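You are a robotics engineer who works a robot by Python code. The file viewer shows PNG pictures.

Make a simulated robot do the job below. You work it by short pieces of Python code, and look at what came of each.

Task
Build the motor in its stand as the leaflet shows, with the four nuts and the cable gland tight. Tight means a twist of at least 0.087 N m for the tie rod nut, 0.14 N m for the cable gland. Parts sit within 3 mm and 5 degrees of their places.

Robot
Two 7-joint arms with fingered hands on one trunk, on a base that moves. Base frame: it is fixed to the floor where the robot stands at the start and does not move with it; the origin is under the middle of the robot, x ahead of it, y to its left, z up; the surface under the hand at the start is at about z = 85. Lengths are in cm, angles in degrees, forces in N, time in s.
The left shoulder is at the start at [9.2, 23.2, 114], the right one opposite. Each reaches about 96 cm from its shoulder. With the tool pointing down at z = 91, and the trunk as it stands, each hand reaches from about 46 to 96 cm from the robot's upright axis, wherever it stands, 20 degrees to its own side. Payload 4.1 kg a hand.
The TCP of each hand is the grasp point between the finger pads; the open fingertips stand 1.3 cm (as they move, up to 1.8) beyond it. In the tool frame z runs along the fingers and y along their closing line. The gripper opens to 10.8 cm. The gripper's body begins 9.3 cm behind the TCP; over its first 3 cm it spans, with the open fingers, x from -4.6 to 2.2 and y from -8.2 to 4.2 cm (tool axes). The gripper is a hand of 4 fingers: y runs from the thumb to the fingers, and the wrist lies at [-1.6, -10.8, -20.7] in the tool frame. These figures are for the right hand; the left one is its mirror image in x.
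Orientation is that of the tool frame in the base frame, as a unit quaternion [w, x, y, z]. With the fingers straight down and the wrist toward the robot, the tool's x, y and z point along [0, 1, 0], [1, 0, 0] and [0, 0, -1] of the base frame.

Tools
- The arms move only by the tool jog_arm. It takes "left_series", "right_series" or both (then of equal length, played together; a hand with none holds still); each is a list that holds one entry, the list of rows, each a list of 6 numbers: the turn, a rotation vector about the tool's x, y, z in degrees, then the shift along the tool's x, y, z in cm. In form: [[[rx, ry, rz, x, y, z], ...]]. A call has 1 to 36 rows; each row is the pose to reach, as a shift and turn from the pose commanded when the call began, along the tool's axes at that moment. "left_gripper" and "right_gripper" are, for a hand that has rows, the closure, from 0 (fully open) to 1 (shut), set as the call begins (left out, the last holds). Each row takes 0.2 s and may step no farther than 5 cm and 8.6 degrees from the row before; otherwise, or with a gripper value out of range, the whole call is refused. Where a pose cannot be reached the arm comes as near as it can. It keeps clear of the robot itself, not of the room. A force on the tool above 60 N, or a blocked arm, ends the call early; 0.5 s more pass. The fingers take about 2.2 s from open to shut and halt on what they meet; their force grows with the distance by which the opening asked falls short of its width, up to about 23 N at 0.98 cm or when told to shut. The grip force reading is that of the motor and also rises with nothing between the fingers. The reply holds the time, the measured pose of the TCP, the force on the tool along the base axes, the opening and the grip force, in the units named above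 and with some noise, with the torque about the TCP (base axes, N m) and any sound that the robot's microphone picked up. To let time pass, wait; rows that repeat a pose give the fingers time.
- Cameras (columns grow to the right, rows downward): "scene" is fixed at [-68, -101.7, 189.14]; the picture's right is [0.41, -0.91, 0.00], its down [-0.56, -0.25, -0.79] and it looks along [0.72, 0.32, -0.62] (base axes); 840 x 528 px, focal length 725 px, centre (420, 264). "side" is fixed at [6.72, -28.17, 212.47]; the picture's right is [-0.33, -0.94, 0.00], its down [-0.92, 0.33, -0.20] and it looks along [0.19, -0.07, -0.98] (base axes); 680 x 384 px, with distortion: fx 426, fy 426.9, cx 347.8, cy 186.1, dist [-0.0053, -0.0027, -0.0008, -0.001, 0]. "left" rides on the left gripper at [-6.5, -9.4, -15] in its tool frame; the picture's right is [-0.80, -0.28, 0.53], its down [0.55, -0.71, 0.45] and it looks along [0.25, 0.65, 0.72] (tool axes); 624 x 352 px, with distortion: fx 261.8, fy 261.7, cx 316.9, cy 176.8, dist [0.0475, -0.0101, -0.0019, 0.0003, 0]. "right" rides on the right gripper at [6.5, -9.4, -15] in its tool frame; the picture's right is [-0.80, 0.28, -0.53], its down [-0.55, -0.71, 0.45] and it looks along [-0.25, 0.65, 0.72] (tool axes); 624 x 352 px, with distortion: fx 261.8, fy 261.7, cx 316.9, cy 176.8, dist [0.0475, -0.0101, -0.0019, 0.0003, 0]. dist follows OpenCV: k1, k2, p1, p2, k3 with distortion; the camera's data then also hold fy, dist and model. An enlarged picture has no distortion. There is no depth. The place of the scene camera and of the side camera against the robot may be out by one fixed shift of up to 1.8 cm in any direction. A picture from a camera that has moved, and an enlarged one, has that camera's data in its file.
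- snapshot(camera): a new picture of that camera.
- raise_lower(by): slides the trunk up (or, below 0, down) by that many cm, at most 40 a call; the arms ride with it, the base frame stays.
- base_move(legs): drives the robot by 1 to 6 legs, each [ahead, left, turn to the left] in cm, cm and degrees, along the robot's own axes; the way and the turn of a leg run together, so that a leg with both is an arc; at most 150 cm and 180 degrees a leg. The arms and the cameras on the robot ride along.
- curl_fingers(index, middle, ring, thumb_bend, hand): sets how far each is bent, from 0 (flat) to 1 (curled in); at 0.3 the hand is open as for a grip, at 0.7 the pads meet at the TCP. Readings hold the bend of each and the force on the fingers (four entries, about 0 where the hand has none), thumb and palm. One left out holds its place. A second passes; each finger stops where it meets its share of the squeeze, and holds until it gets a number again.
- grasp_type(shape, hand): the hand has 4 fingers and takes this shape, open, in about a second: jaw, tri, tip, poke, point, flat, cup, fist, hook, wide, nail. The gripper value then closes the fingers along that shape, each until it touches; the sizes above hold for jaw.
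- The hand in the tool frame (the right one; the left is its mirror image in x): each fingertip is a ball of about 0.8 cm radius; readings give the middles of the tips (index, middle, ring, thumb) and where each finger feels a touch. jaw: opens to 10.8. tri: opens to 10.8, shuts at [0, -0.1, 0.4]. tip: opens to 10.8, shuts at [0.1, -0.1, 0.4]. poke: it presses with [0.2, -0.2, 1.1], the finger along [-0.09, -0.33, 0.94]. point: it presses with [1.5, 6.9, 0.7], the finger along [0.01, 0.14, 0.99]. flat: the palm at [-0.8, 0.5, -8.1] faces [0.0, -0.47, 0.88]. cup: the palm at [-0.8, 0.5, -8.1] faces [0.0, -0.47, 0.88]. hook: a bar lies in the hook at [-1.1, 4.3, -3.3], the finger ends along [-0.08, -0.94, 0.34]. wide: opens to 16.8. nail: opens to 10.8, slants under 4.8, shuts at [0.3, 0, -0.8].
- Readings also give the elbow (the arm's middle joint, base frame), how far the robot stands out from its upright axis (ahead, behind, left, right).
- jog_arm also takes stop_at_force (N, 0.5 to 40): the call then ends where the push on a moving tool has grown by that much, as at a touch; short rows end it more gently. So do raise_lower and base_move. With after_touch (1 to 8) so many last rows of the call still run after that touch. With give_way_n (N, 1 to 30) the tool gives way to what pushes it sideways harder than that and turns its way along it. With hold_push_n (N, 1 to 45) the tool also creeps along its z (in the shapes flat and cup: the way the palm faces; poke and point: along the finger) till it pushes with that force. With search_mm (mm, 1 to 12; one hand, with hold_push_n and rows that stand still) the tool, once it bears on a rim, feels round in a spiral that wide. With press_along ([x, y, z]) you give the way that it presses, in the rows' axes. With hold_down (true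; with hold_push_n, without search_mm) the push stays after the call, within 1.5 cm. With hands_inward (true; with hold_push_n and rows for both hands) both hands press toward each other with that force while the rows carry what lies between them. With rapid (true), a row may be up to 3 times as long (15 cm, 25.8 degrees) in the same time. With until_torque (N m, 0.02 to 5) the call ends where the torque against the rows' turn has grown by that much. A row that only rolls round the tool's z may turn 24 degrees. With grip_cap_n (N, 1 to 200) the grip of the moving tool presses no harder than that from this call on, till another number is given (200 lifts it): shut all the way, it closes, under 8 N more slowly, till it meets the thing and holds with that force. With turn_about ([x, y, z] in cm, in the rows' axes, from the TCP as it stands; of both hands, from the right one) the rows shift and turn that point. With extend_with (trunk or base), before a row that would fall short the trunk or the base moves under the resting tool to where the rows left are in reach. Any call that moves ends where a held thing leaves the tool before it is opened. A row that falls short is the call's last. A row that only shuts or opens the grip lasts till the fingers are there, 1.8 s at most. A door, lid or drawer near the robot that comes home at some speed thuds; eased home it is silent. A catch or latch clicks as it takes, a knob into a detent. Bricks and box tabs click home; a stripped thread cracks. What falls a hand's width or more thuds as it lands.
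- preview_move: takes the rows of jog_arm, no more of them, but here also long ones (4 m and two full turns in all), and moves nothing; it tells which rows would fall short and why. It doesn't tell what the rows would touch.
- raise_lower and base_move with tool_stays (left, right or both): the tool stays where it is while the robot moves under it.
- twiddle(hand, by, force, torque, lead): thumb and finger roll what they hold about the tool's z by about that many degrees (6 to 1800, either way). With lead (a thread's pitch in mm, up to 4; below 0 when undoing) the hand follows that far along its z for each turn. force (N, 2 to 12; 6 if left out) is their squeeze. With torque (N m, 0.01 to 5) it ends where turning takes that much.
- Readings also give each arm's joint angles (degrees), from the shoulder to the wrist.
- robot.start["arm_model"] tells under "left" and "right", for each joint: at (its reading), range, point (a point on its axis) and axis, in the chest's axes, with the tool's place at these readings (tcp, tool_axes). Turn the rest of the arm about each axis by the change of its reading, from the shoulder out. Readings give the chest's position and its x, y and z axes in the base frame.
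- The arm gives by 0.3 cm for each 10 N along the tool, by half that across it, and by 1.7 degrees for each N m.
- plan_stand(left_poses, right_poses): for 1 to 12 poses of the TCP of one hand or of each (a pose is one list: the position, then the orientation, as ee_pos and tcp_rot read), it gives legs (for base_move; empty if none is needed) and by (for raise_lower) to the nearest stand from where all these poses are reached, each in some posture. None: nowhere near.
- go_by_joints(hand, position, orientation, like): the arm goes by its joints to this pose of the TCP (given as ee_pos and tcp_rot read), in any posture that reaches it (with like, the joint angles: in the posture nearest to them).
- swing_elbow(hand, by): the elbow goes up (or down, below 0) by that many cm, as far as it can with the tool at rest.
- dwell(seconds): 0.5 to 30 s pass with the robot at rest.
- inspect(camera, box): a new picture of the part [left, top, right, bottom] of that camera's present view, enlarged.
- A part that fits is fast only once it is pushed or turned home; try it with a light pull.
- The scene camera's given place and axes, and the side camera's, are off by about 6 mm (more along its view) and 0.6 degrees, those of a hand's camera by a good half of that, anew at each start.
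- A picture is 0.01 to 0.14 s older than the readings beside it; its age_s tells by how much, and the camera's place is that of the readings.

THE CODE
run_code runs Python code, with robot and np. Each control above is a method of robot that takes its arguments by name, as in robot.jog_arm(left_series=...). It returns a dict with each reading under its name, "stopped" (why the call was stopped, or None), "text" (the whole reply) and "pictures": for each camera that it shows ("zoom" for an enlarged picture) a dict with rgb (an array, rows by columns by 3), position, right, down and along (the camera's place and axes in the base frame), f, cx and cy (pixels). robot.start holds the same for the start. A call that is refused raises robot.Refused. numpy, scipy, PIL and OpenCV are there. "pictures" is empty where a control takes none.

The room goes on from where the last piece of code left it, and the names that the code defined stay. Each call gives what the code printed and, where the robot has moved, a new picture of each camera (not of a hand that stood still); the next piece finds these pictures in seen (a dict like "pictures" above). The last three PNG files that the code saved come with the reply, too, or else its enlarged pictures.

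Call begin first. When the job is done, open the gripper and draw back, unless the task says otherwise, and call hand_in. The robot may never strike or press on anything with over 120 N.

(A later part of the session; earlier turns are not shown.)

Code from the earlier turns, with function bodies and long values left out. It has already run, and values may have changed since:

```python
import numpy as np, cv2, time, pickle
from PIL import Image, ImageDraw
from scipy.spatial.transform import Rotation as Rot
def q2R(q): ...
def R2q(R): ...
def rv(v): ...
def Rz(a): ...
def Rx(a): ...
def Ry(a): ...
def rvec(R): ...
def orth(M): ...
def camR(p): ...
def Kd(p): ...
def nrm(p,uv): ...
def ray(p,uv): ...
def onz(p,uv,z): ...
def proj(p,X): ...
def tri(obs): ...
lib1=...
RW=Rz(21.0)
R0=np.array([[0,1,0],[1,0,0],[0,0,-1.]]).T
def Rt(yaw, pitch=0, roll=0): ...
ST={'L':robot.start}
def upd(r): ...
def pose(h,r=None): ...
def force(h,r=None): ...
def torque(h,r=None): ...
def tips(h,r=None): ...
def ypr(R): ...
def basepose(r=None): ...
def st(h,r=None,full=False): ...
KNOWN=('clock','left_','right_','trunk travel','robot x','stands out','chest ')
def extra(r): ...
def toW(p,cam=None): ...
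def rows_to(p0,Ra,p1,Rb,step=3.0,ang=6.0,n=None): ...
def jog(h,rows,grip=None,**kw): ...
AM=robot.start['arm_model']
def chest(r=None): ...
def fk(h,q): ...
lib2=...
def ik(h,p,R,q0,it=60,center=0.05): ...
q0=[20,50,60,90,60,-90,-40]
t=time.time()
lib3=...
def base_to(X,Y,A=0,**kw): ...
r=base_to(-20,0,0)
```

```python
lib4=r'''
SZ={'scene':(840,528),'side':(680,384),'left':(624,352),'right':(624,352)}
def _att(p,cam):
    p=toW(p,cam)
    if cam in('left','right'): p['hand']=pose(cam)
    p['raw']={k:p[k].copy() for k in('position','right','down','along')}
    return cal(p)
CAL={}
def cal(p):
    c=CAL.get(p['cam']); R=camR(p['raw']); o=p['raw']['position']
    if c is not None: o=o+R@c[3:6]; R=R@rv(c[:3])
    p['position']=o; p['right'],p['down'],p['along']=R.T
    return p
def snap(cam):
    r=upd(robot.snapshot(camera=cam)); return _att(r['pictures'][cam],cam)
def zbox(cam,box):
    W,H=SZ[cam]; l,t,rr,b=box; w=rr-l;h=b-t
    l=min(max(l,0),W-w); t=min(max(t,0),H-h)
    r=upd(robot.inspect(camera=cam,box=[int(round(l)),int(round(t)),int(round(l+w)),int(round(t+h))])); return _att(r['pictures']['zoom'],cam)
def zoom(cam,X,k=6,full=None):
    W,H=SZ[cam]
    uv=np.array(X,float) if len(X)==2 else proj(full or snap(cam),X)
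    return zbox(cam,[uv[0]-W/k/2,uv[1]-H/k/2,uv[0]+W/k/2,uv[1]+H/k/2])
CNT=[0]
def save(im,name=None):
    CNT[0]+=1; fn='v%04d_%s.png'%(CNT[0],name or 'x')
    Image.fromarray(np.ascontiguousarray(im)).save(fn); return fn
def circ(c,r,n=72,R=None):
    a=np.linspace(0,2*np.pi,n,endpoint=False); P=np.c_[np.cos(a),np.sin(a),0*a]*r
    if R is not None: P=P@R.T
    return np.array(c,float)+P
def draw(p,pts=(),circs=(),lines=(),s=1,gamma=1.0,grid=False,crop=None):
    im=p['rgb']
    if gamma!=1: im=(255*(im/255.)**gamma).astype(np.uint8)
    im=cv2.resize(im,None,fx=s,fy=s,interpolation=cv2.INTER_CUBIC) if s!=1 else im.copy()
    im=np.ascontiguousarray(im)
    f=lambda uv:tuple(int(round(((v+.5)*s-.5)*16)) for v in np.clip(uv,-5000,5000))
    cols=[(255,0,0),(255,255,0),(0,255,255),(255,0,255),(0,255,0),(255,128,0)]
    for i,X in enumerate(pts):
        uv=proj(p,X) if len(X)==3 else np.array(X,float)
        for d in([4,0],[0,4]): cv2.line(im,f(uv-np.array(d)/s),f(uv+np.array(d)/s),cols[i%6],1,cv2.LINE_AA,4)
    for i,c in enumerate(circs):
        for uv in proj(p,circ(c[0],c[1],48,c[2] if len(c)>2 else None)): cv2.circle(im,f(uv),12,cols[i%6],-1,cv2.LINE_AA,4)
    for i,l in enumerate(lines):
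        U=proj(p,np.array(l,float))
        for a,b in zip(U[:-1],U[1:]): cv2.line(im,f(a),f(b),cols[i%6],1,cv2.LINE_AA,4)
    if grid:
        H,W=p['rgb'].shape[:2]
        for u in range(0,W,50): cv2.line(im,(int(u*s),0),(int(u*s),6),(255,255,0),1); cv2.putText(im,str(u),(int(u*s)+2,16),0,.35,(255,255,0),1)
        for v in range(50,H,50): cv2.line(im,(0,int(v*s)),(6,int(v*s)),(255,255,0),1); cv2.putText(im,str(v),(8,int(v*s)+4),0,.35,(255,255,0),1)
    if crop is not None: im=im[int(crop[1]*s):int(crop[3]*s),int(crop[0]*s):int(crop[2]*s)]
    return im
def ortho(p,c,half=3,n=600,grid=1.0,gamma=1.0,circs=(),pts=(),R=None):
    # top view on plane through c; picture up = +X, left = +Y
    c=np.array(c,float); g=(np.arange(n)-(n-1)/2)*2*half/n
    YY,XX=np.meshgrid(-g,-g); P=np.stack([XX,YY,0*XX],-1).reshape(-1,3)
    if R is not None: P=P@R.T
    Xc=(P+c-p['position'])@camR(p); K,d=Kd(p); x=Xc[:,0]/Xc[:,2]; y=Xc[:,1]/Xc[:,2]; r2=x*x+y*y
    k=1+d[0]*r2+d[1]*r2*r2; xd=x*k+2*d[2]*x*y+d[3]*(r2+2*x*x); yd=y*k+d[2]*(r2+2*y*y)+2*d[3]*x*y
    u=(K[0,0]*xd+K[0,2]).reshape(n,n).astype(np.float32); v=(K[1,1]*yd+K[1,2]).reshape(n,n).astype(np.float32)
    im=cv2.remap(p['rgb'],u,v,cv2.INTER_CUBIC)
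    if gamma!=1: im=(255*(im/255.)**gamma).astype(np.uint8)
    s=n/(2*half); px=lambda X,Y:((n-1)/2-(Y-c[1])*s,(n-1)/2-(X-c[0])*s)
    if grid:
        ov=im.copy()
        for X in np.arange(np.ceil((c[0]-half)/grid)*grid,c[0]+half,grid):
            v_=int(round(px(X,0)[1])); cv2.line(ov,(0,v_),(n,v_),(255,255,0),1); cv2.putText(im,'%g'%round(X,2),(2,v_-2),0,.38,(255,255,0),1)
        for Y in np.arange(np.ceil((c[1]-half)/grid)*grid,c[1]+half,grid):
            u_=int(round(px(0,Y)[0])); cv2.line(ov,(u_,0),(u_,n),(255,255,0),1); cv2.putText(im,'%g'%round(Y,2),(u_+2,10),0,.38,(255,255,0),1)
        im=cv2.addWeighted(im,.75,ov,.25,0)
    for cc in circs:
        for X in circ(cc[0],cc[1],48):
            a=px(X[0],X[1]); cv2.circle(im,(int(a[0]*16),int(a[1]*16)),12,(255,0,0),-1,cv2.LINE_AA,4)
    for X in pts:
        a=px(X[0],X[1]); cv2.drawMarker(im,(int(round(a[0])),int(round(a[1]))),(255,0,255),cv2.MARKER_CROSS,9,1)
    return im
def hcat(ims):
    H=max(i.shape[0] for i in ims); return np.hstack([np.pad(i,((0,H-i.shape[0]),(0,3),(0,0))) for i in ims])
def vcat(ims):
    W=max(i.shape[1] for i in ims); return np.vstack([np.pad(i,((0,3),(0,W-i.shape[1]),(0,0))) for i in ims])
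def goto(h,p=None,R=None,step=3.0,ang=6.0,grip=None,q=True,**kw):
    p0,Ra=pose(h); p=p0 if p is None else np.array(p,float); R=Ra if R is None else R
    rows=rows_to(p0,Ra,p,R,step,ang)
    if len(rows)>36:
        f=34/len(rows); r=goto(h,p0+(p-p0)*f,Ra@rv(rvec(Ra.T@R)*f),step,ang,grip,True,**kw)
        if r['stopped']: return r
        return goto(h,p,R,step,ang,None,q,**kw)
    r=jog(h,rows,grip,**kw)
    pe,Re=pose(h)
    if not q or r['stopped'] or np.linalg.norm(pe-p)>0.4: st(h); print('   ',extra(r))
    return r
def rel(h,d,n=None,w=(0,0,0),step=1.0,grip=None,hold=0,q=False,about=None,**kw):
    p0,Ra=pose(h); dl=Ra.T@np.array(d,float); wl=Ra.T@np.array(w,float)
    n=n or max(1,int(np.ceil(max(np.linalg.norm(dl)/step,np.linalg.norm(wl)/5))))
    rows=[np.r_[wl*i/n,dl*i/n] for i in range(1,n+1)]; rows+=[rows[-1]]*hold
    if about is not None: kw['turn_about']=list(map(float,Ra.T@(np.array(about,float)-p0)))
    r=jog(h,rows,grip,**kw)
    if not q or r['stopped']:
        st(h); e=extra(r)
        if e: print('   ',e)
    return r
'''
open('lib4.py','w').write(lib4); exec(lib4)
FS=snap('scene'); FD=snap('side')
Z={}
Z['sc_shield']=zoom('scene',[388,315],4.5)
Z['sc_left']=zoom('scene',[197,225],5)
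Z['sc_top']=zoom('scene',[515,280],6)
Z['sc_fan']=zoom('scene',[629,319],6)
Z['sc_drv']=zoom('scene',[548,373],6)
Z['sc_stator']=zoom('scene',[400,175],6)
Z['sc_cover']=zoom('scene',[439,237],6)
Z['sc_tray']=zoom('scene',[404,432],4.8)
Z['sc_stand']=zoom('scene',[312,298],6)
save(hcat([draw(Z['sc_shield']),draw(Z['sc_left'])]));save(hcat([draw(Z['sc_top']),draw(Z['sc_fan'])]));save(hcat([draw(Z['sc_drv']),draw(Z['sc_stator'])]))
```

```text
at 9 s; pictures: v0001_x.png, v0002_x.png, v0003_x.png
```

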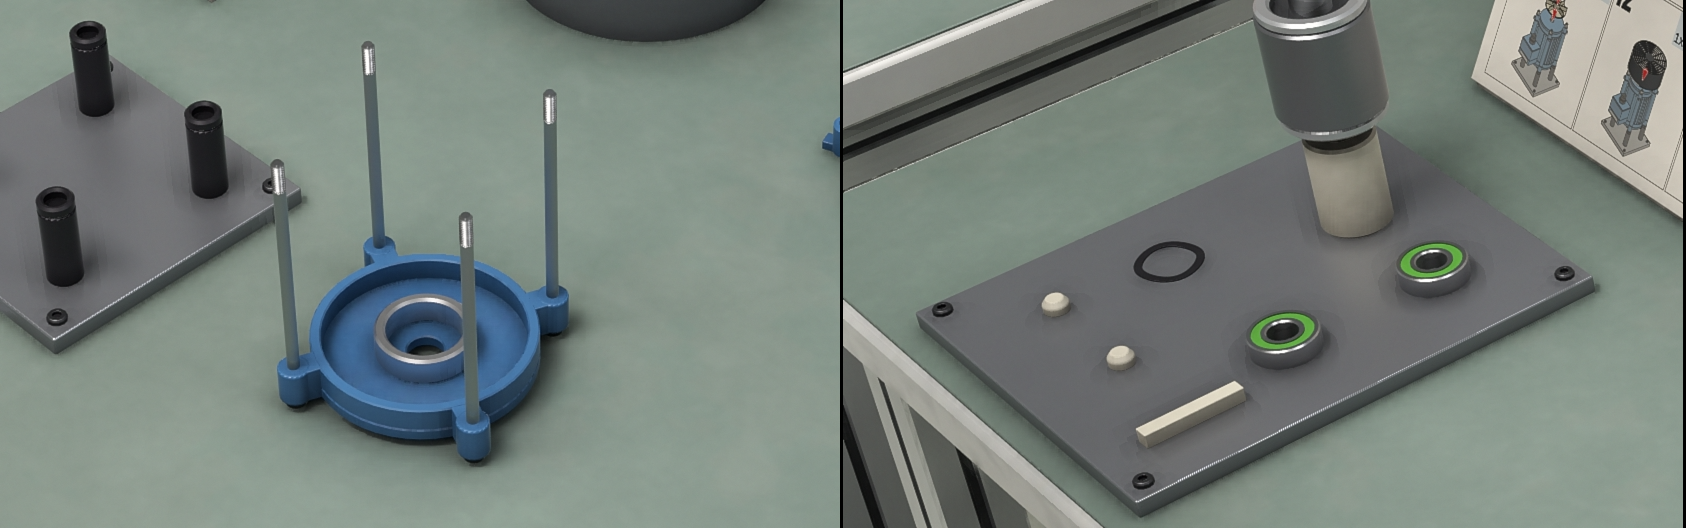

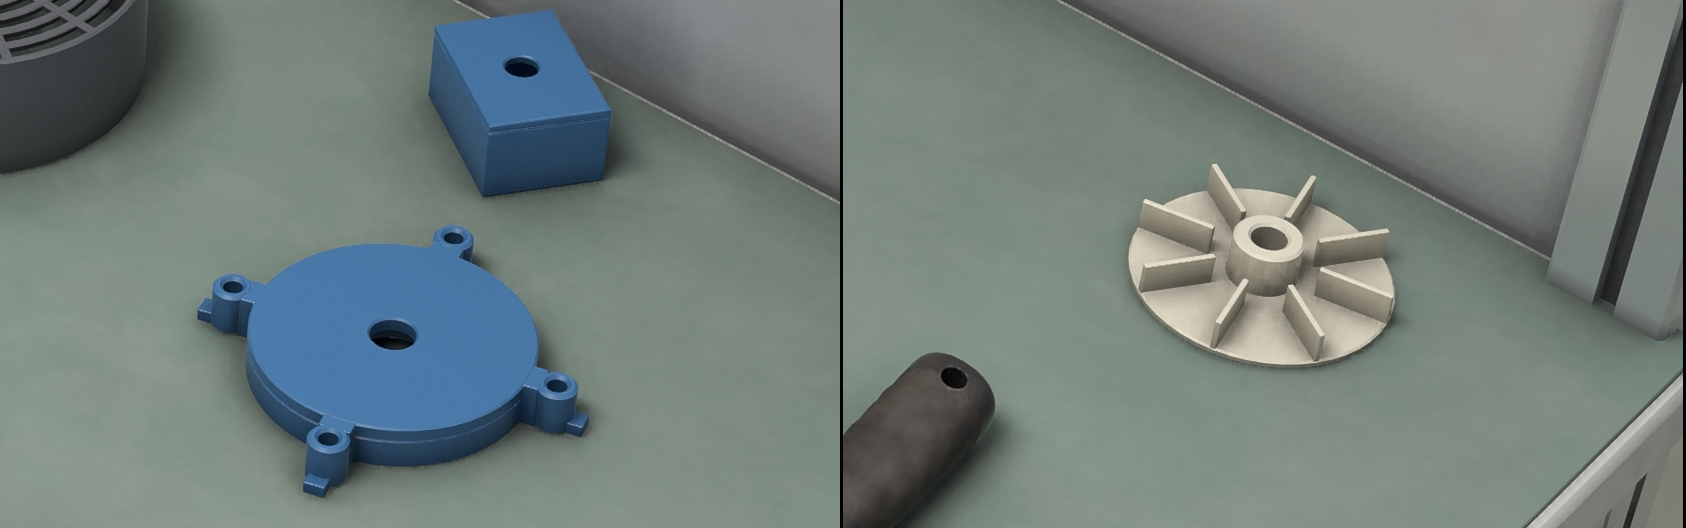

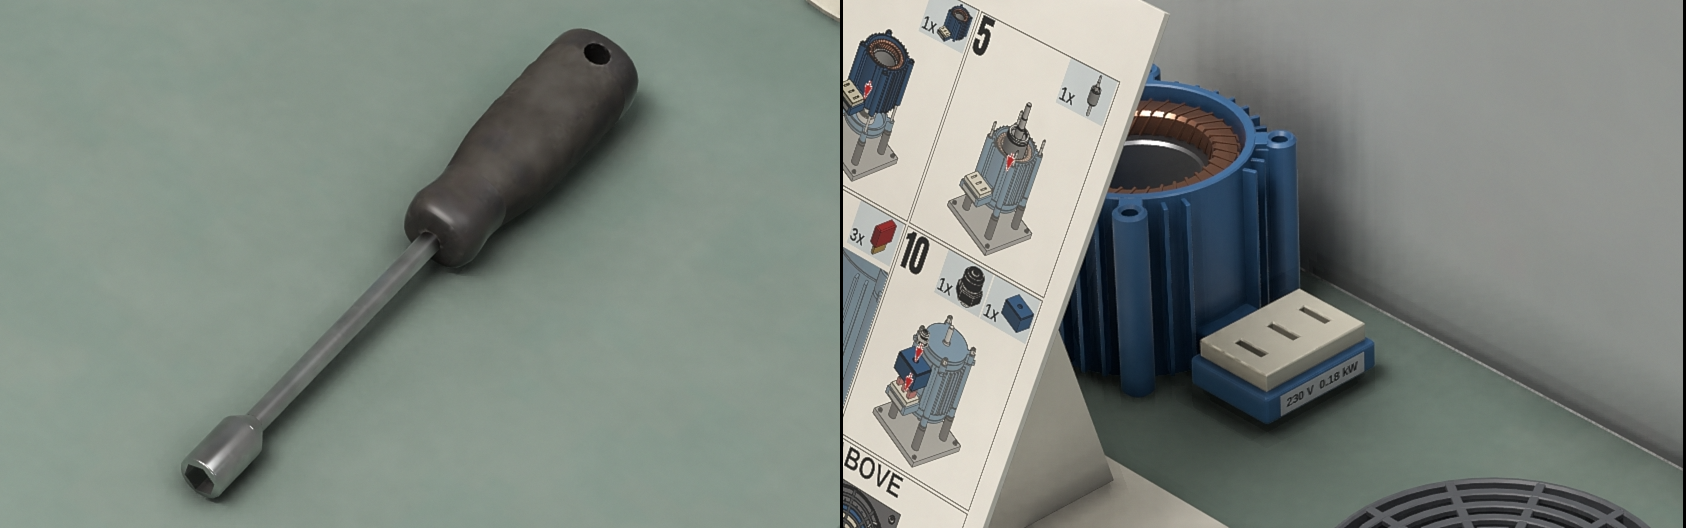

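```python
goto('left',[38,30,128],Rt(-30),step=4,q=False)
goto('right',[33,-45,118],Rt(30),step=4,q=False)
st('left',full=True);st('right',full=True)
```

```text
L p [ 37.87  30.35 128.  ] ypr [-29.7  -0.1  -0.2] F [0.8 0.3 0. ] T [-0.    0.03  0.  ] w 10.76 g 0.0 stop: None
    left joints allow a turn about the tool's z of: [190.0, -140.0]
R p [ 33.   -44.7  118.17] ypr [29.9 -0.2 -0.1] F [ 0.   0.2 -0.4] T [-0.01 -0.    0.02] w 10.79 g 0.0 stop: None
    right joints allow a turn about the tool's z of: [0.0, -90.0]
L p [ 37.82  30.41 128.01] ypr [-29.7  -0.1  -0.2] F [-0.   0.4  0.9] T [ 0.02 -0.02  0.03] w 10.76 g 0.2 stop: None
   tips [[-0.9, 6.12, 0.39], [0.97, 6.16, 0.35], [2.74, 6.23, 0.03], [0.76, -6.06, 0.24]] ff [0.0, 0.0, 0.0, 0.1, 0.0, 0.1] bend [0.3, 0.3, 0.3, 0.3] q [52.1, 81.8, -28.2, 126.0, 86.1, -73.1, 28.5] elb [  4.5  58.8 137. ]
R p [ 33.   -44.7  118.17] ypr [29.9 -0.2 -0.1] F [ 0.   0.2 -0.4] T [-0.01 -0.    0.02] w 10.79 g 0.0 stop: None
   tips [[0.93, 6.1, 0.46], [-0.98, 6.21, 0.39], [-2.79, 6.17, -0.06], [-0.75, -6.06, 0.21]] ff [0.0, 0.1, 0.1, 0.0, 0.0, 0.0] bend [0.3, 0.3, 0.3, 0.3] q [-30.9, 120.1, 19.1, 119.0, 111.6, -28.0, -3.2] elb [ -7.3 -57.  152. ]
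at 16 s; pictures: scene, right, left, side
```

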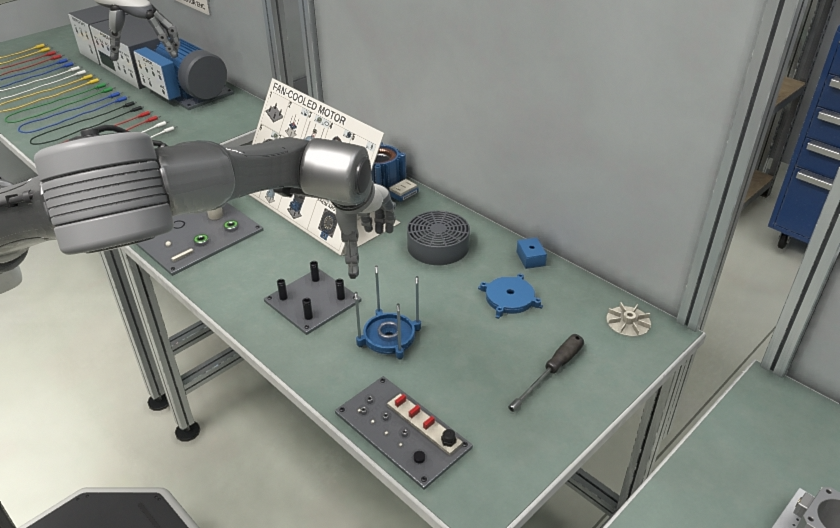

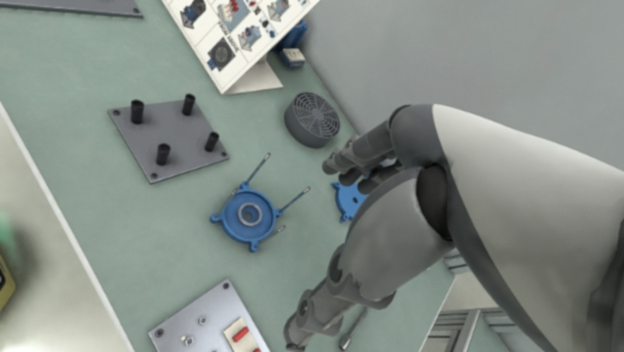

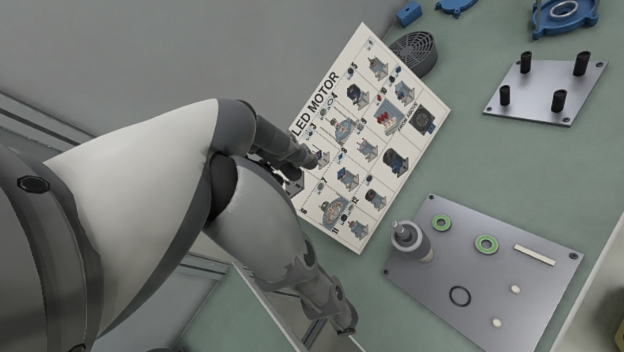

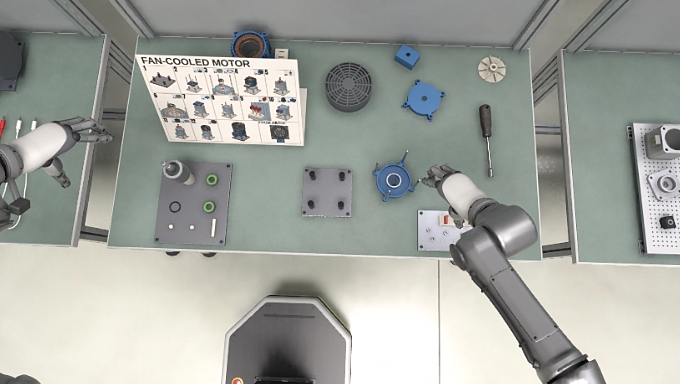

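```python
r=upd(robot.swing_elbow(hand='right',by=-28)); st('right',full=True); print(extra(r))
goto('right',[22,-25,118],Rt(30),step=4,q=False); st('right',full=True)
Z['sd_mid']=zbox('side',[290,140,430,230]); Z['sd_left']=zbox('side',[140,150,260,255]); Z['sd_tray']=zbox('side',[405,195,510,260]); Z['sd_back']=zbox('side',[315,35,520,130])
Z['sc_tray2']=zbox('scene',[340,385,490,495])
save(hcat([draw(Z['sd_mid'],grid=True),draw(Z['sd_tray'],grid=True)]))
save(hcat([draw(Z['sc_tray'],grid=True),draw(Z['sc_stand'],grid=True)]))
```

```text
R p [ 32.96 -44.72 118.17] ypr [29.9 -0.2 -0.1] F [-0.5  0.5 -0.7] T [ 0.    0.   -0.01] w 10.79 g 0.1 stop: None
   tips [[0.93, 6.1, 0.46], [-0.98, 6.21, 0.39], [-2.79, 6.17, -0.06], [-0.75, -6.06, 0.21]] ff [0.1, 0.0, 0.0, 0.1, 0.1, 0.0] bend [0.3, 0.3, 0.3, 0.3] q [-52.4, 114.9, 44.0, 118.4, 104.6, -34.1, 0.3] elb [ -8.2 -58.6 149. ]
right hand out of reach, approached as far as the arm can: row 1
R p [ 24.97 -30.35 117.85] ypr [29.8 -0.   0. ] F [ 0.3 -0.1  0.1] T [ 0.   -0.03  0.01] w 10.79 g 0.1 stop: None
    right hand out of reach, approached as far as the arm can: row 5 (row 5: joint 1, 4 at its end (1 is at the shoulder); short by 2.4 cm and 0.0 degrees) | right joints allow a turn about the tool's z of: [0.0, -140.0]
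R p [ 24.97 -30.35 117.85] ypr [29.8 -0.   0. ] F [ 0.3 -0.1  0.1] T [ 0.   -0.03  0.01] w 10.79 g 0.1 stop: None
   tips [[0.93, 6.1, 0.46], [-0.98, 6.21, 0.39], [-2.79, 6.17, -0.06], [-0.75, -6.06, 0.21]] ff [0.0, 0.0, 0.1, 0.1, 0.0, 0.0] bend [0.3, 0.3, 0.3, 0.3] q [-58.4, 113.4, 50.3, 144.7, 66.6, -37.2, 45.2] elb [ -8.8 -59.1 148.1]
at 19 s; pictures: scene, right, side, v0004_x.png, v0005_x.png
```

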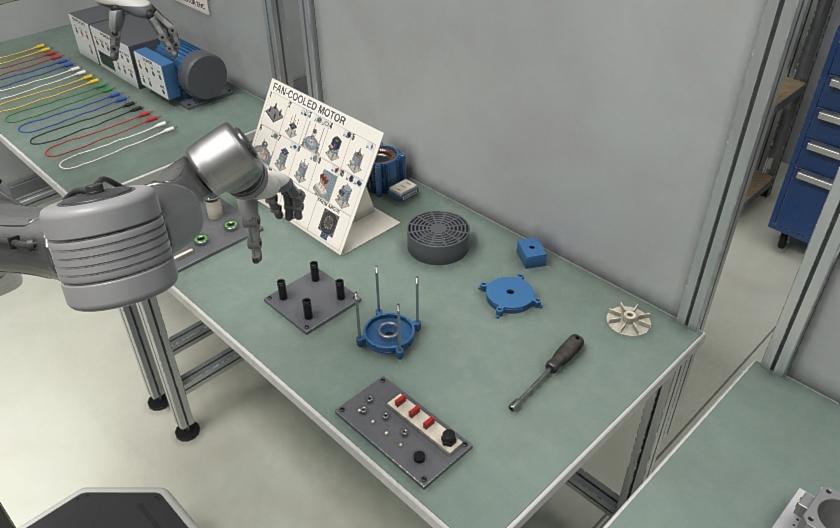

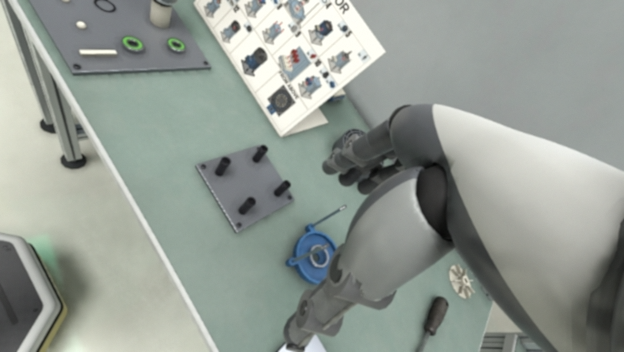

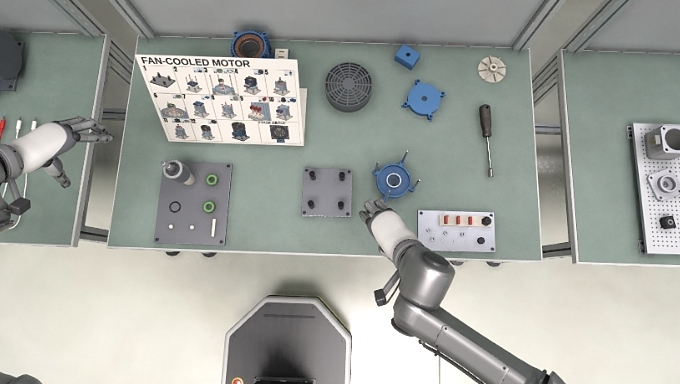

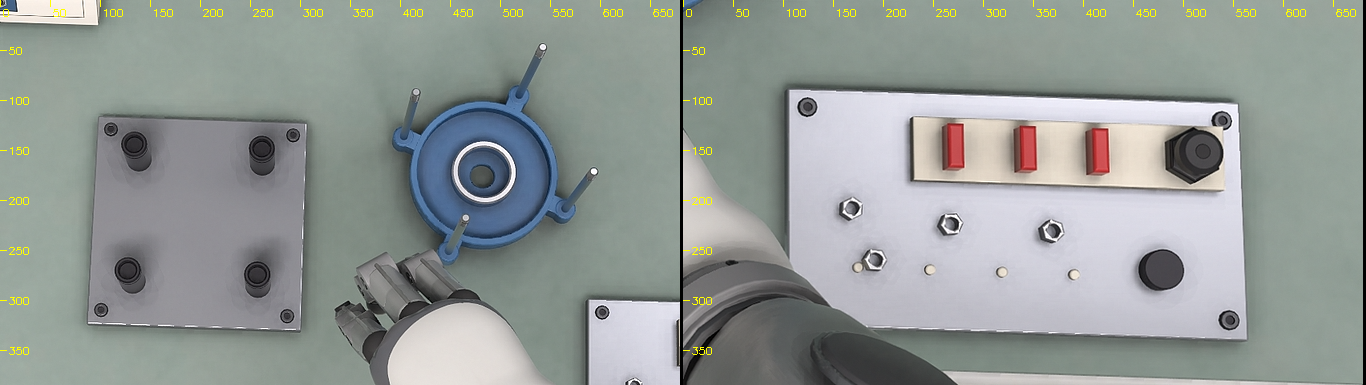

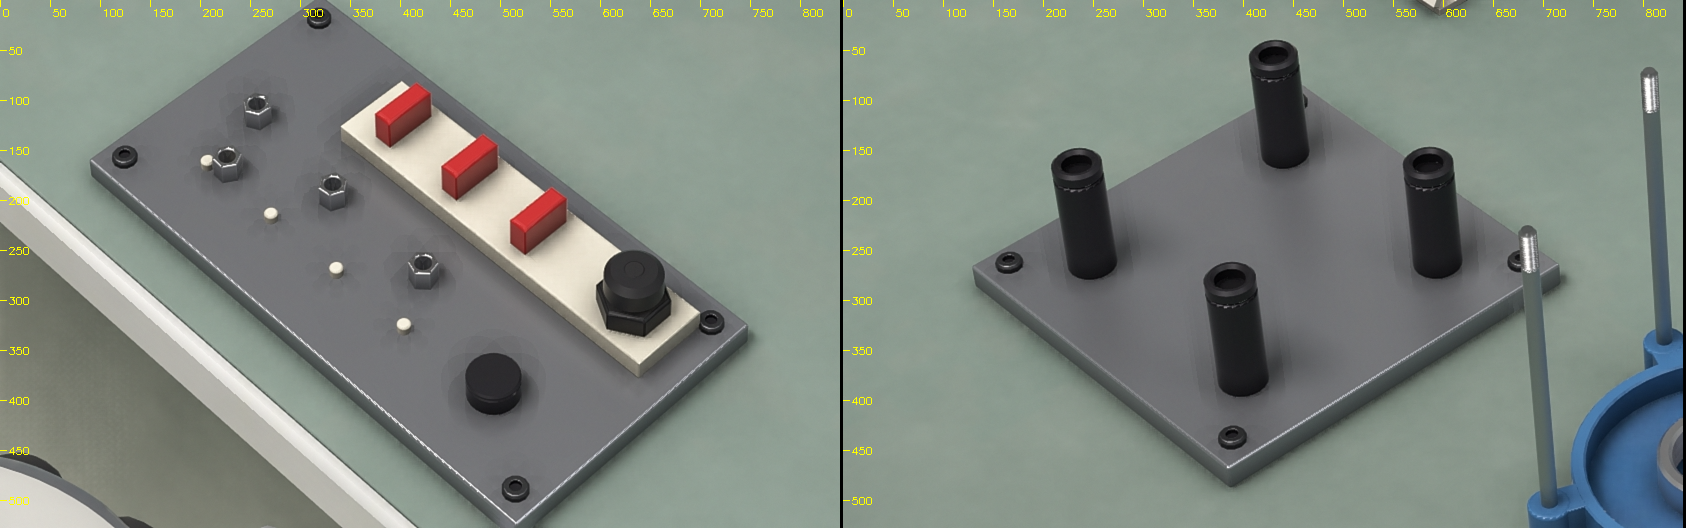

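```python
lib5=r'''
QN={'right':[20,50,40,90,60,-70,0],'left':[20,50,-40,90,60,-70,0]}
def ikW(h,p,R,q0=None,it=60):
    c,C=chest(); q,e,m,P=ik(h,C.T@(np.array(p,float)-c),C.T@R,q0 if q0 is not None else ST['L'][h+'_joint angles'],it=it); return q,e,m,c+P@C.T
def gj(h,p,R,like=None):
    kw={} if like is None else {'like':[float(x) for x in like]}
    r=upd(robot.go_by_joints(hand=h,position=list(map(float,RW.T@np.array(p,float))),orientation=R2q(RW.T@R),**kw)); st(h,full=True); print(extra(r)); return r
'''
open('lib5.py','w').write(lib5); exec(lib5)
for q0 in ([20,50,40,90,60,-70,0],[20,30,20,90,90,-70,-40],[40,50,60,90,60,-70,0]):
    q,e,m,P=ikW('right',[40,-35,118],Rt(45),q0); print(q,e,m,P[3])
```

```text
[ 40.262  77.625 -27.084 115.043  90.924 -65.596  -2.35 ] 3.483634834937324e-14 28.956851171326576 [  3.255 -58.627 131.701]
[ 40.286  77.65  -27.128 115.044  90.94  -65.563  -2.35 ] 1.6670600736006403e-14 28.955580563599128 [  3.253 -58.63  131.719]
[ 39.971  77.309 -26.55  115.028  90.727 -65.998  -2.345] 3.0523396032763185e-14 28.972247966545908 [  3.289 -58.592 131.485]
at 19 s; pictures: none, as the robot has not moved
```

```python
gj('right',[40,-35,120],Rt(45),like=[40,72,-22,115,88,-70,-2])
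F={}
def T(name,*obs):
    X,e=tri([(Z[k],uv) for k,uv in obs]); F[name]=X; print(name,X,e)
T('ss_NL',('sd_mid',(101,310)),('sc_stand',(1009-843,260)))
T('ss_NR',('sd_mid',(287,316)),('sc_stand',(1232-843,435)))
T('ss_FR',('sd_mid',(293,135)),('sc_stand',(1521-843,259)))
T('p_NL',('sd_mid',(127,270)),('sc_stand',(1077-843,165)))
T('p_NR',('sd_mid',(257,274)),('sc_stand',(1230-843,279)))
T('p_FR',('sd_mid',(262,148)),('sc_stand',(1429-843,163)))
T('p_FL',('sd_mid',(134,144)),('sc_stand',(1274-843,55)))
T('seat',('sd_mid',(484,172)),('sc_shield',(425,329)))
T('r1',('sd_mid',(416,93)),('sc_shield',(368,45)))
T('r2',('sd_mid',(543,47)),('sc_shield',(550,93)))
T('r3',('sd_mid',(594,172)),('sc_shield',(466,216)))
T('r4',('sd_mid',(465,218)),('sc_shield',(277,163)))
T('ts_FL',('sd_tray',(807-683,106)),('sc_tray',(319,17)))
T('ts_FR',('sd_tray',(1222-683,120)),('sc_tray',(711,320)))
T('ts_NR',('sd_tray',(1229-683,320)),('sc_tray',(515,486)))
T('pg2',('sd_tray',(930-683,269)),('sc_tray',(271,213)))
T('pg3',('sd_tray',(1002-683,272)),('sc_tray',(336,268)))
T('pg4',('sd_tray',(1074-683,274)),('sc_tray',(404,324)))
T('cap',('sd_tray',(1162-683,269)),('sc_tray',(493,373)))
T('b1',('sd_left',(383,108)),('sc_left',(1431-843,261)))
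T('b2',('sd_left',(372,208)),('sc_left',(1283-843,331)))
T('wash',('sd_left',(248,208)),('sc_left',(1169-843,261)))
T('lp1',('sd_left',(233,280)),('sc_left',(1055-843,299)))
T('lp2',('sd_left',(310,283)),('sc_left',(1120-843,353)))
T('top',('sd_back',(362,245)),('sc_top',(392,334)))
T('lid',('sd_back',(308,100)),('sc_top',(521,66)))
T('fan',('sd_back',(591,141)),('sc_fan',(1268-843,238)))
```

```text
R p [ 39.97 -34.9  119.99] ypr [44.9 -0.2  0. ] F [0.5 0.5 0. ] T [-0.    0.04 -0.01] w 10.79 g 0.1 stop: None
   tips [[0.93, 6.1, 0.46], [-0.98, 6.21, 0.39], [-2.79, 6.17, -0.06], [-0.75, -6.06, 0.21]] ff [0.0, 0.0, 0.2, 0.0, 0.0, 0.0] bend [0.3, 0.3, 0.3, 0.3] q [39.5, 74.6, -20.6, 115.3, 90.1, -72.3, -1.1] elb [  3.9 -58.2 130. ]

ss_NL [ 34.644 -10.339  84.927] [0.185 0.185]
ss_NR [ 34.624 -23.481  84.879] [0.233 0.233]
ss_FR [ 47.784 -23.587  85.004] [0.297 0.297]
p_NL [ 36.802 -12.46   89.418] [0.179 0.179]
p_NR [ 36.78  -21.36   89.474] [0.204 0.204]
p_FR [ 45.645 -21.463  89.579] [0.256 0.256]
p_FL [ 45.653 -12.581  89.594] [0.221 0.221]
seat [ 45.247 -37.25   86.058] [0.358 0.358]
r1 [ 47.569 -31.526  98.254] [0.308 0.308]
r2 [ 50.92  -39.773  98.262] [0.345 0.345]
r3 [ 42.685 -43.04   98.18 ] [0.34 0.34]
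r4 [ 39.392 -34.747  98.147] [0.268 0.268]
ts_FL [ 35.649 -45.751  84.713] [0.333 0.333]
ts_FR [ 35.632 -67.071  84.619] [0.468 0.468]
ts_NR [ 25.454 -66.998  84.506] [0.419 0.419]
pg2 [ 27.514 -51.888  84.731] [0.336 0.336]
pg3 [ 27.485 -55.541  84.694] [0.359 0.359]
pg4 [ 27.506 -59.196  84.657] [0.381 0.381]
cap [ 27.858 -63.457  85.372] [0.431 0.431]
b1 [43.764 18.329 85.767] [0.045 0.045]
b2 [35.391 18.467 85.693] [0.072 0.072]
wash [35.211 29.085 84.667] [0.012 0.012]
lp1 [29.202 29.432 85.175] [0.038 0.038]
lp2 [29.147 23.11  85.197] [0.061 0.061]
top [ 72.357 -46.998  85.773] [0.508 0.508]
lid [ 86.429 -41.607  87.676] [0.564 0.564]
fan [ 84.031 -69.626  85.822] [0.765 0.765]
at 22 s; pictures: scene, right, side
```

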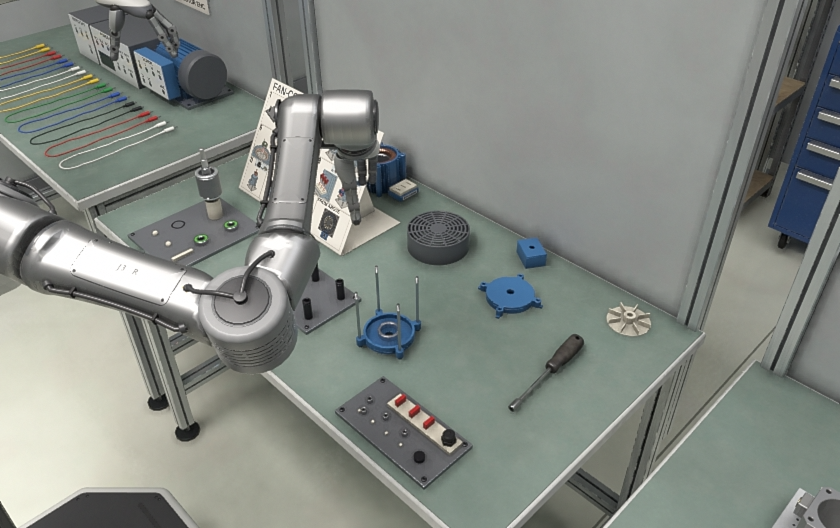

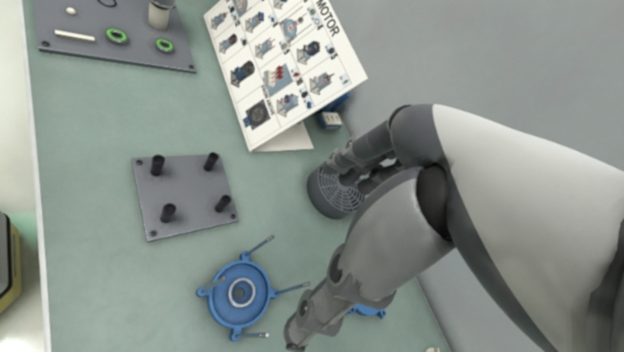

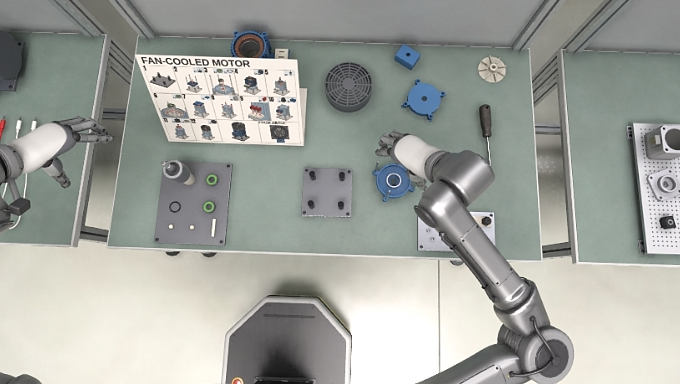

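```python
T('j1',('sd_tray',(953-683,146)),('sc_tray',(403,115)))
T('j2',('sd_tray',(1025-683,149)),('sc_tray',(470,167)))
T('j3',('sd_tray',(1098-683,151)),('sc_tray',(538,221)))
T('ls_FR',('sd_left',(444,59)),('sc_left',(1564-843,272)))
T('ls_NR',('sd_left',(418,336)),('sc_left',(1143-843,479)))
T('ls_NL',('sd_left',(181,328)),('sc_left',(941-843,308)))
F['ss_FL']=F['ss_NL']+F['ss_FR']-F['ss_NR']
F['ts_NL']=F['ts_FL']+F['ts_NR']-F['ts_FR']
LM={k:('dark',0.47) for k in ['ss_NL','ss_NR','ss_FR','ss_FL','ts_FL','ts_FR','ts_NR','ts_NL','ls_FR','ls_NR','ls_NL']}
LM.update({'cap':('dark',1.15),'b1':('green',1.3),'b2':('green',1.3),'j1':('red',1.3),'j2':('red',1.3),'j3':('red',1.3),'top':('hole',0.7),'lid':('hole',0.6),'fan':('hole',0.55),'seat':('ring',2.1)})
OBS=[]; VIEW=[0]
def collect(cam):
    VIEW[0]+=1; full=snap(cam); W,H=SZ[cam]; n=0
    for k in LM:
        if (F[k]-full['position'])@full['along']<5: continue
        Xc=(F[k]-full['position'])@camR(full)
        if abs(Xc[0]/Xc[2])>1.3 or abs(Xc[1]/Xc[2])>0.8: continue
        uv=proj(full,F[k])
        if not(12<uv[0]<W-12 and 12<uv[1]<H-12): continue
        z=zoom(cam,uv,6); OBS.append(dict(view=VIEW[0],cam=cam,lm=k,p=z)); n+=1
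    print('view',VIEW[0],cam,n); return full
t=time.time()
FULL=[collect('right')]
for p,yaw in (([38,-22,110],10),([42,-20,104],60),([46,-22,110],110),([42,-48,108],90),([40,-58,104],30),([42,-45,110],-15),([38,0,110],70)):
    goto('right',p,Rt(yaw),step=3); r=upd(robot.dwell(seconds=0.5)); st('right'); FULL.append(collect('right'))
print(time.time()-t)
save(vcat([hcat([draw(f) for f in FULL[i:i+2]]) for i in range(0,8,2)]))
```

```text
j1 [ 33.602 -52.851  86.18 ] [0.341 0.341]
j2 [ 33.591 -56.508  86.157] [0.386 0.386]
j3 [ 33.58  -60.181  86.158] [0.376 0.376]
ls_FR [48.342 13.797 85.057] [0.123 0.123]
ls_NR [25.109 14.063 84.775] [0.042 0.042]
ls_NL [25.183 33.489 84.612] [0.023 0.023]
view 1 right 11
R p [ 38.05 -22.24 109.86] ypr [10.3  0.3  0.2] F [ 0.   0.5 -0.1] T [-0.04 -0.    0.01] w 10.79 g 0.1 stop: None
view 2 right 9
R p [ 41.97 -19.74 104.16] ypr [59.7 -0.4  0.1] F [ 0.1  0.4 -0.6] T [ 0.03 -0.02 -0.03] w 10.79 g 0.2 stop: None
view 3 right 8
R p [ 46.18 -22.15 109.92] ypr [110.1   0.2  -0.2] F [0.3 0.7 0.2] T [-0.01 -0.01 -0.02] w 10.79 g 0.2 stop: None
view 4 right 9
R p [ 41.93 -48.08 108.02] ypr [89.9 -0.   0. ] F [-0.1 -0.4 -0.4] T [-0.    0.01 -0.02] w 10.79 g 0.0 stop: None
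view 5 right 13
R p [ 39.9  -57.92 104.16] ypr [30.3  0.2  0.1] F [ 0.3 -0.2  0.3] T [-0.02 -0.02 -0.03] w 10.79 g 0.0 stop: None
view 6 right 11
R p [ 42.02 -44.97 109.77] ypr [-15.3  -0.   -0.5] F [-0.3  0.1 -0.8] T [-0.02  0.02  0.01] w 10.79 g 0.1 stop: None
view 7 right 6
R p [ 38.05   0.1  110.25] ypr [69.9  0.2  0.1] F [-1.  -0.5  0.3] T [0.02 0.02 0.02] w 10.79 g 0.1 stop: None
view 8 right 5
64.6656506061554
at 44 s; pictures: scene, right, side, v0006_x.png
```

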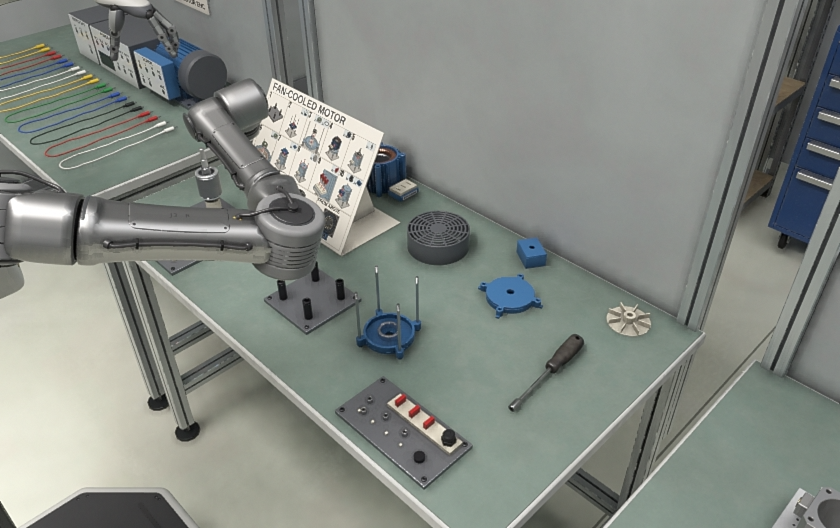

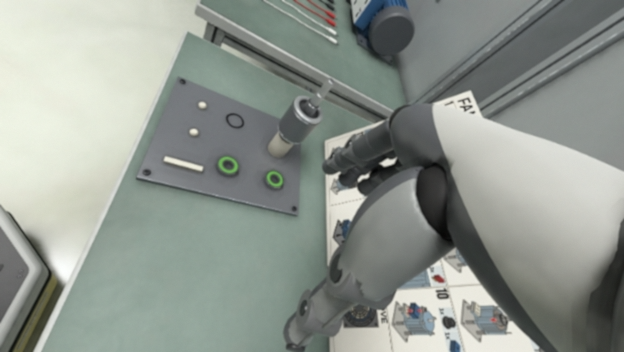

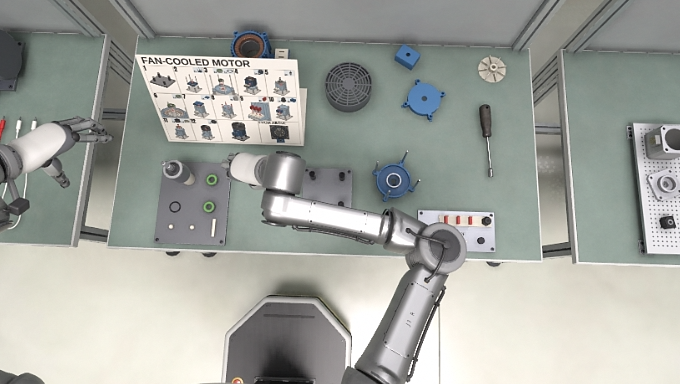

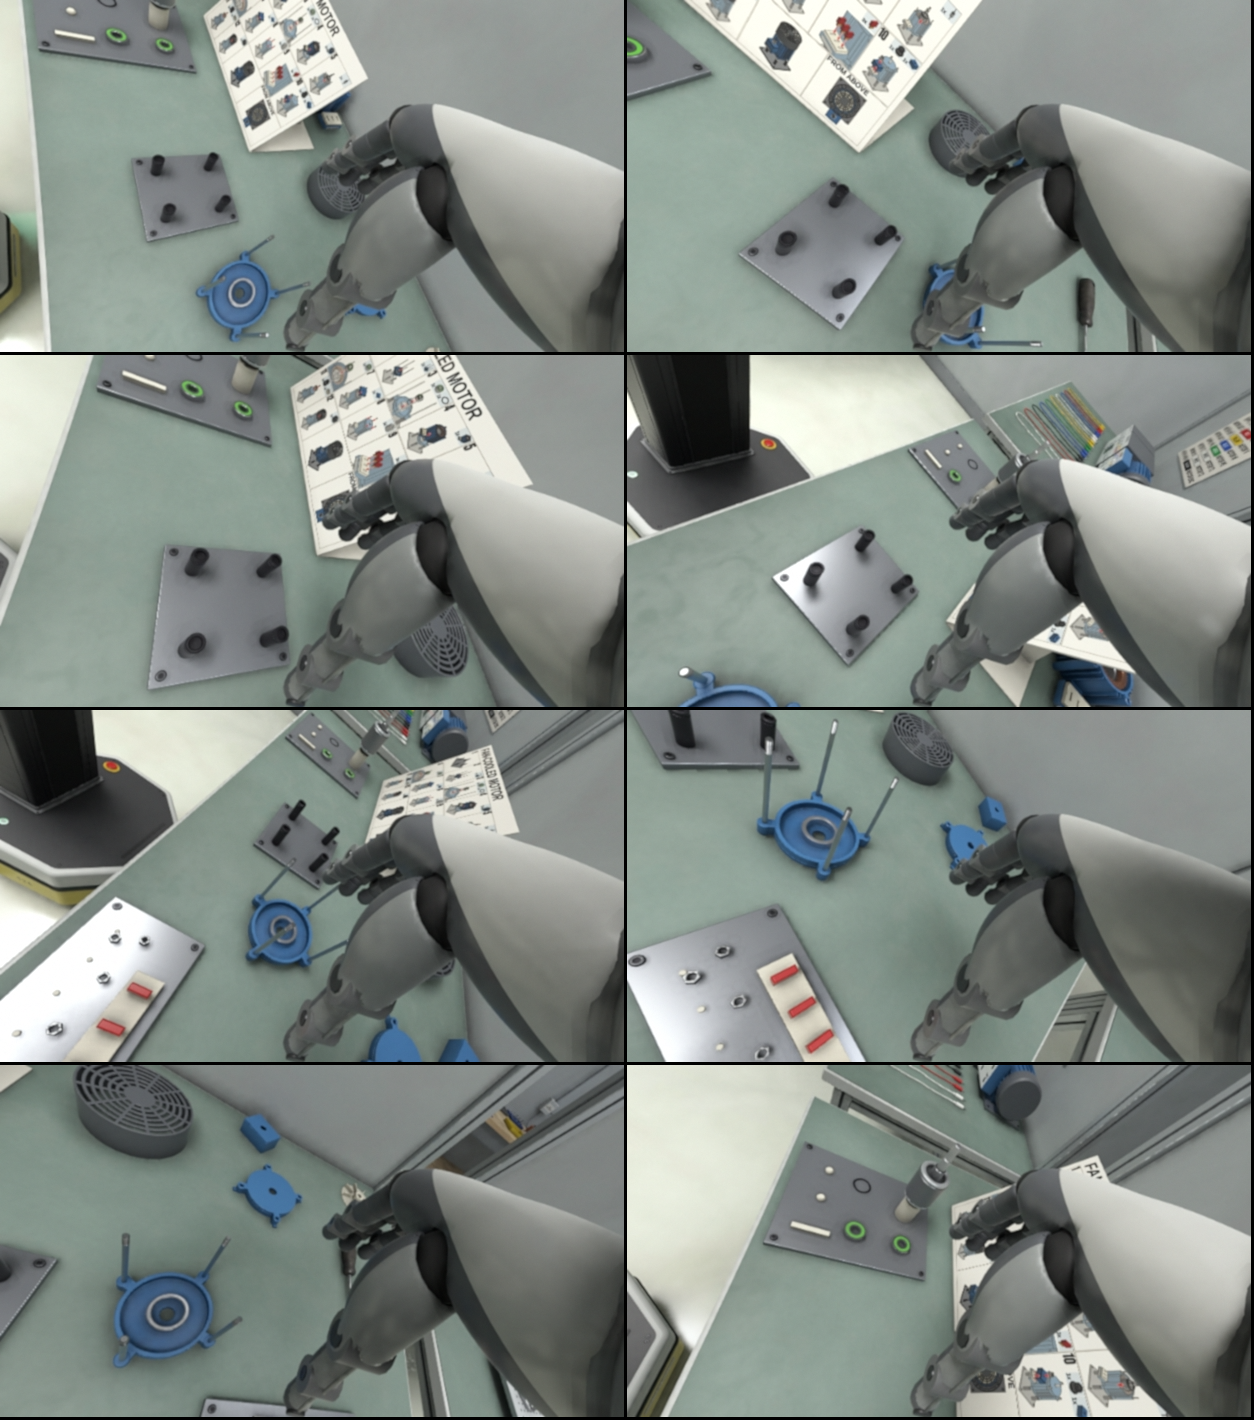

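```python
goto('right',[30,-40,112],Rt(45)); goto('right',[10,-55,108],Rt(20)); st('right',full=True)
FULL2=[collect('scene'),collect('side'),collect('left')]
for p,yaw in (([36,14,112],-10),([38,6,106],-60),([42,-5,108],-105),([38,-15,106],-45),([38,-35,112],-80),([36,-10,112],5)):
    goto('left',p,Rt(yaw),step=3); r=upd(robot.dwell(seconds=0.5)); st('left'); FULL2.append(collect('left'))
st('left',full=True)
save(vcat([hcat([draw(f) for f in FULL2[i:i+2]]) for i in range(2,9,2)]))
```

```text
R p [ 10.08 -54.88 107.73] ypr [20.1  0.2 -0.3] F [1.1 0.4 0.1] T [-0.02  0.    0.02] w 10.79 g 0.1 stop: None
   tips [[0.93, 6.1, 0.46], [-0.98, 6.21, 0.39], [-2.79, 6.17, -0.06], [-0.75, -6.06, 0.21]] ff [0.0, 0.0, 0.0, 0.1, 0.1, 0.0] bend [0.3, 0.3, 0.3, 0.3] q [47.5, 132.3, -89.9, 134.0, 133.6, -10.3, -46.1] elb [-21.9 -55.2 154.6]
view 9 scene 21
view 10 side 21
view 11 left 10
L p [ 36.03  13.9  111.65] ypr [-10.2  -0.2   0.1] F [ 0.4  0.  -0.8] T [0. 0. 0.] w 10.76 g 0.0 stop: None
view 12 left 6
L p [ 38.13   5.89 106.15] ypr [-60.1   0.    0.3] F [ 0.8 -0.1 -0.4] T [-0.03 -0.01 -0.03] w 10.76 g 0.1 stop: None
view 13 left 10
L p [ 41.93  -4.99 108.11] ypr [-105.1   -0.    -0.3] F [-0.8  0.4 -0.2] T [ 0.03  0.   -0.02] w 10.76 g 0.0 stop: None
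view 14 left 16
L p [ 37.93 -14.9  105.99] ypr [-45.    0.2  -0.3] F [-0.3 -0.3  0.3] T [-0.01  0.01 -0.01] w 10.76 g 0.1 stop: None
view 15 left 12
L p [ 37.94 -35.15 112.06] ypr [-79.9   0.2   0.3] F [ 0.1 -0.9 -1.1] T [0. 0. 0.] w 10.76 g 0.0 stop: None
view 16 left 12
L p [ 36.04  -9.91 111.94] ypr [5.2 0.  0.6] F [ 0.1 -0.5  0. ] T [ 0.   -0.01  0.02] w 10.76 g 0.1 stop: None
view 17 left 7
L p [ 36.04  -9.91 111.94] ypr [5.2 0.  0.6] F [ 0.1 -0.5  0. ] T [ 0.   -0.01  0.02] w 10.76 g 0.1 stop: None
   tips [[-0.9, 6.12, 0.39], [0.97, 6.16, 0.35], [2.74, 6.23, 0.03], [0.76, -6.06, 0.24]] ff [0.0, 0.0, 0.1, 0.0, 0.0, 0.0] bend [0.3, 0.3, 0.3, 0.3] q [78.4, 20.9, -76.2, 114.2, 44.4, -104.1, 108.4] elb [ 26.8  24.7 129.8]
at 70 s; pictures: scene, right, left, side, v0007_x.png
```

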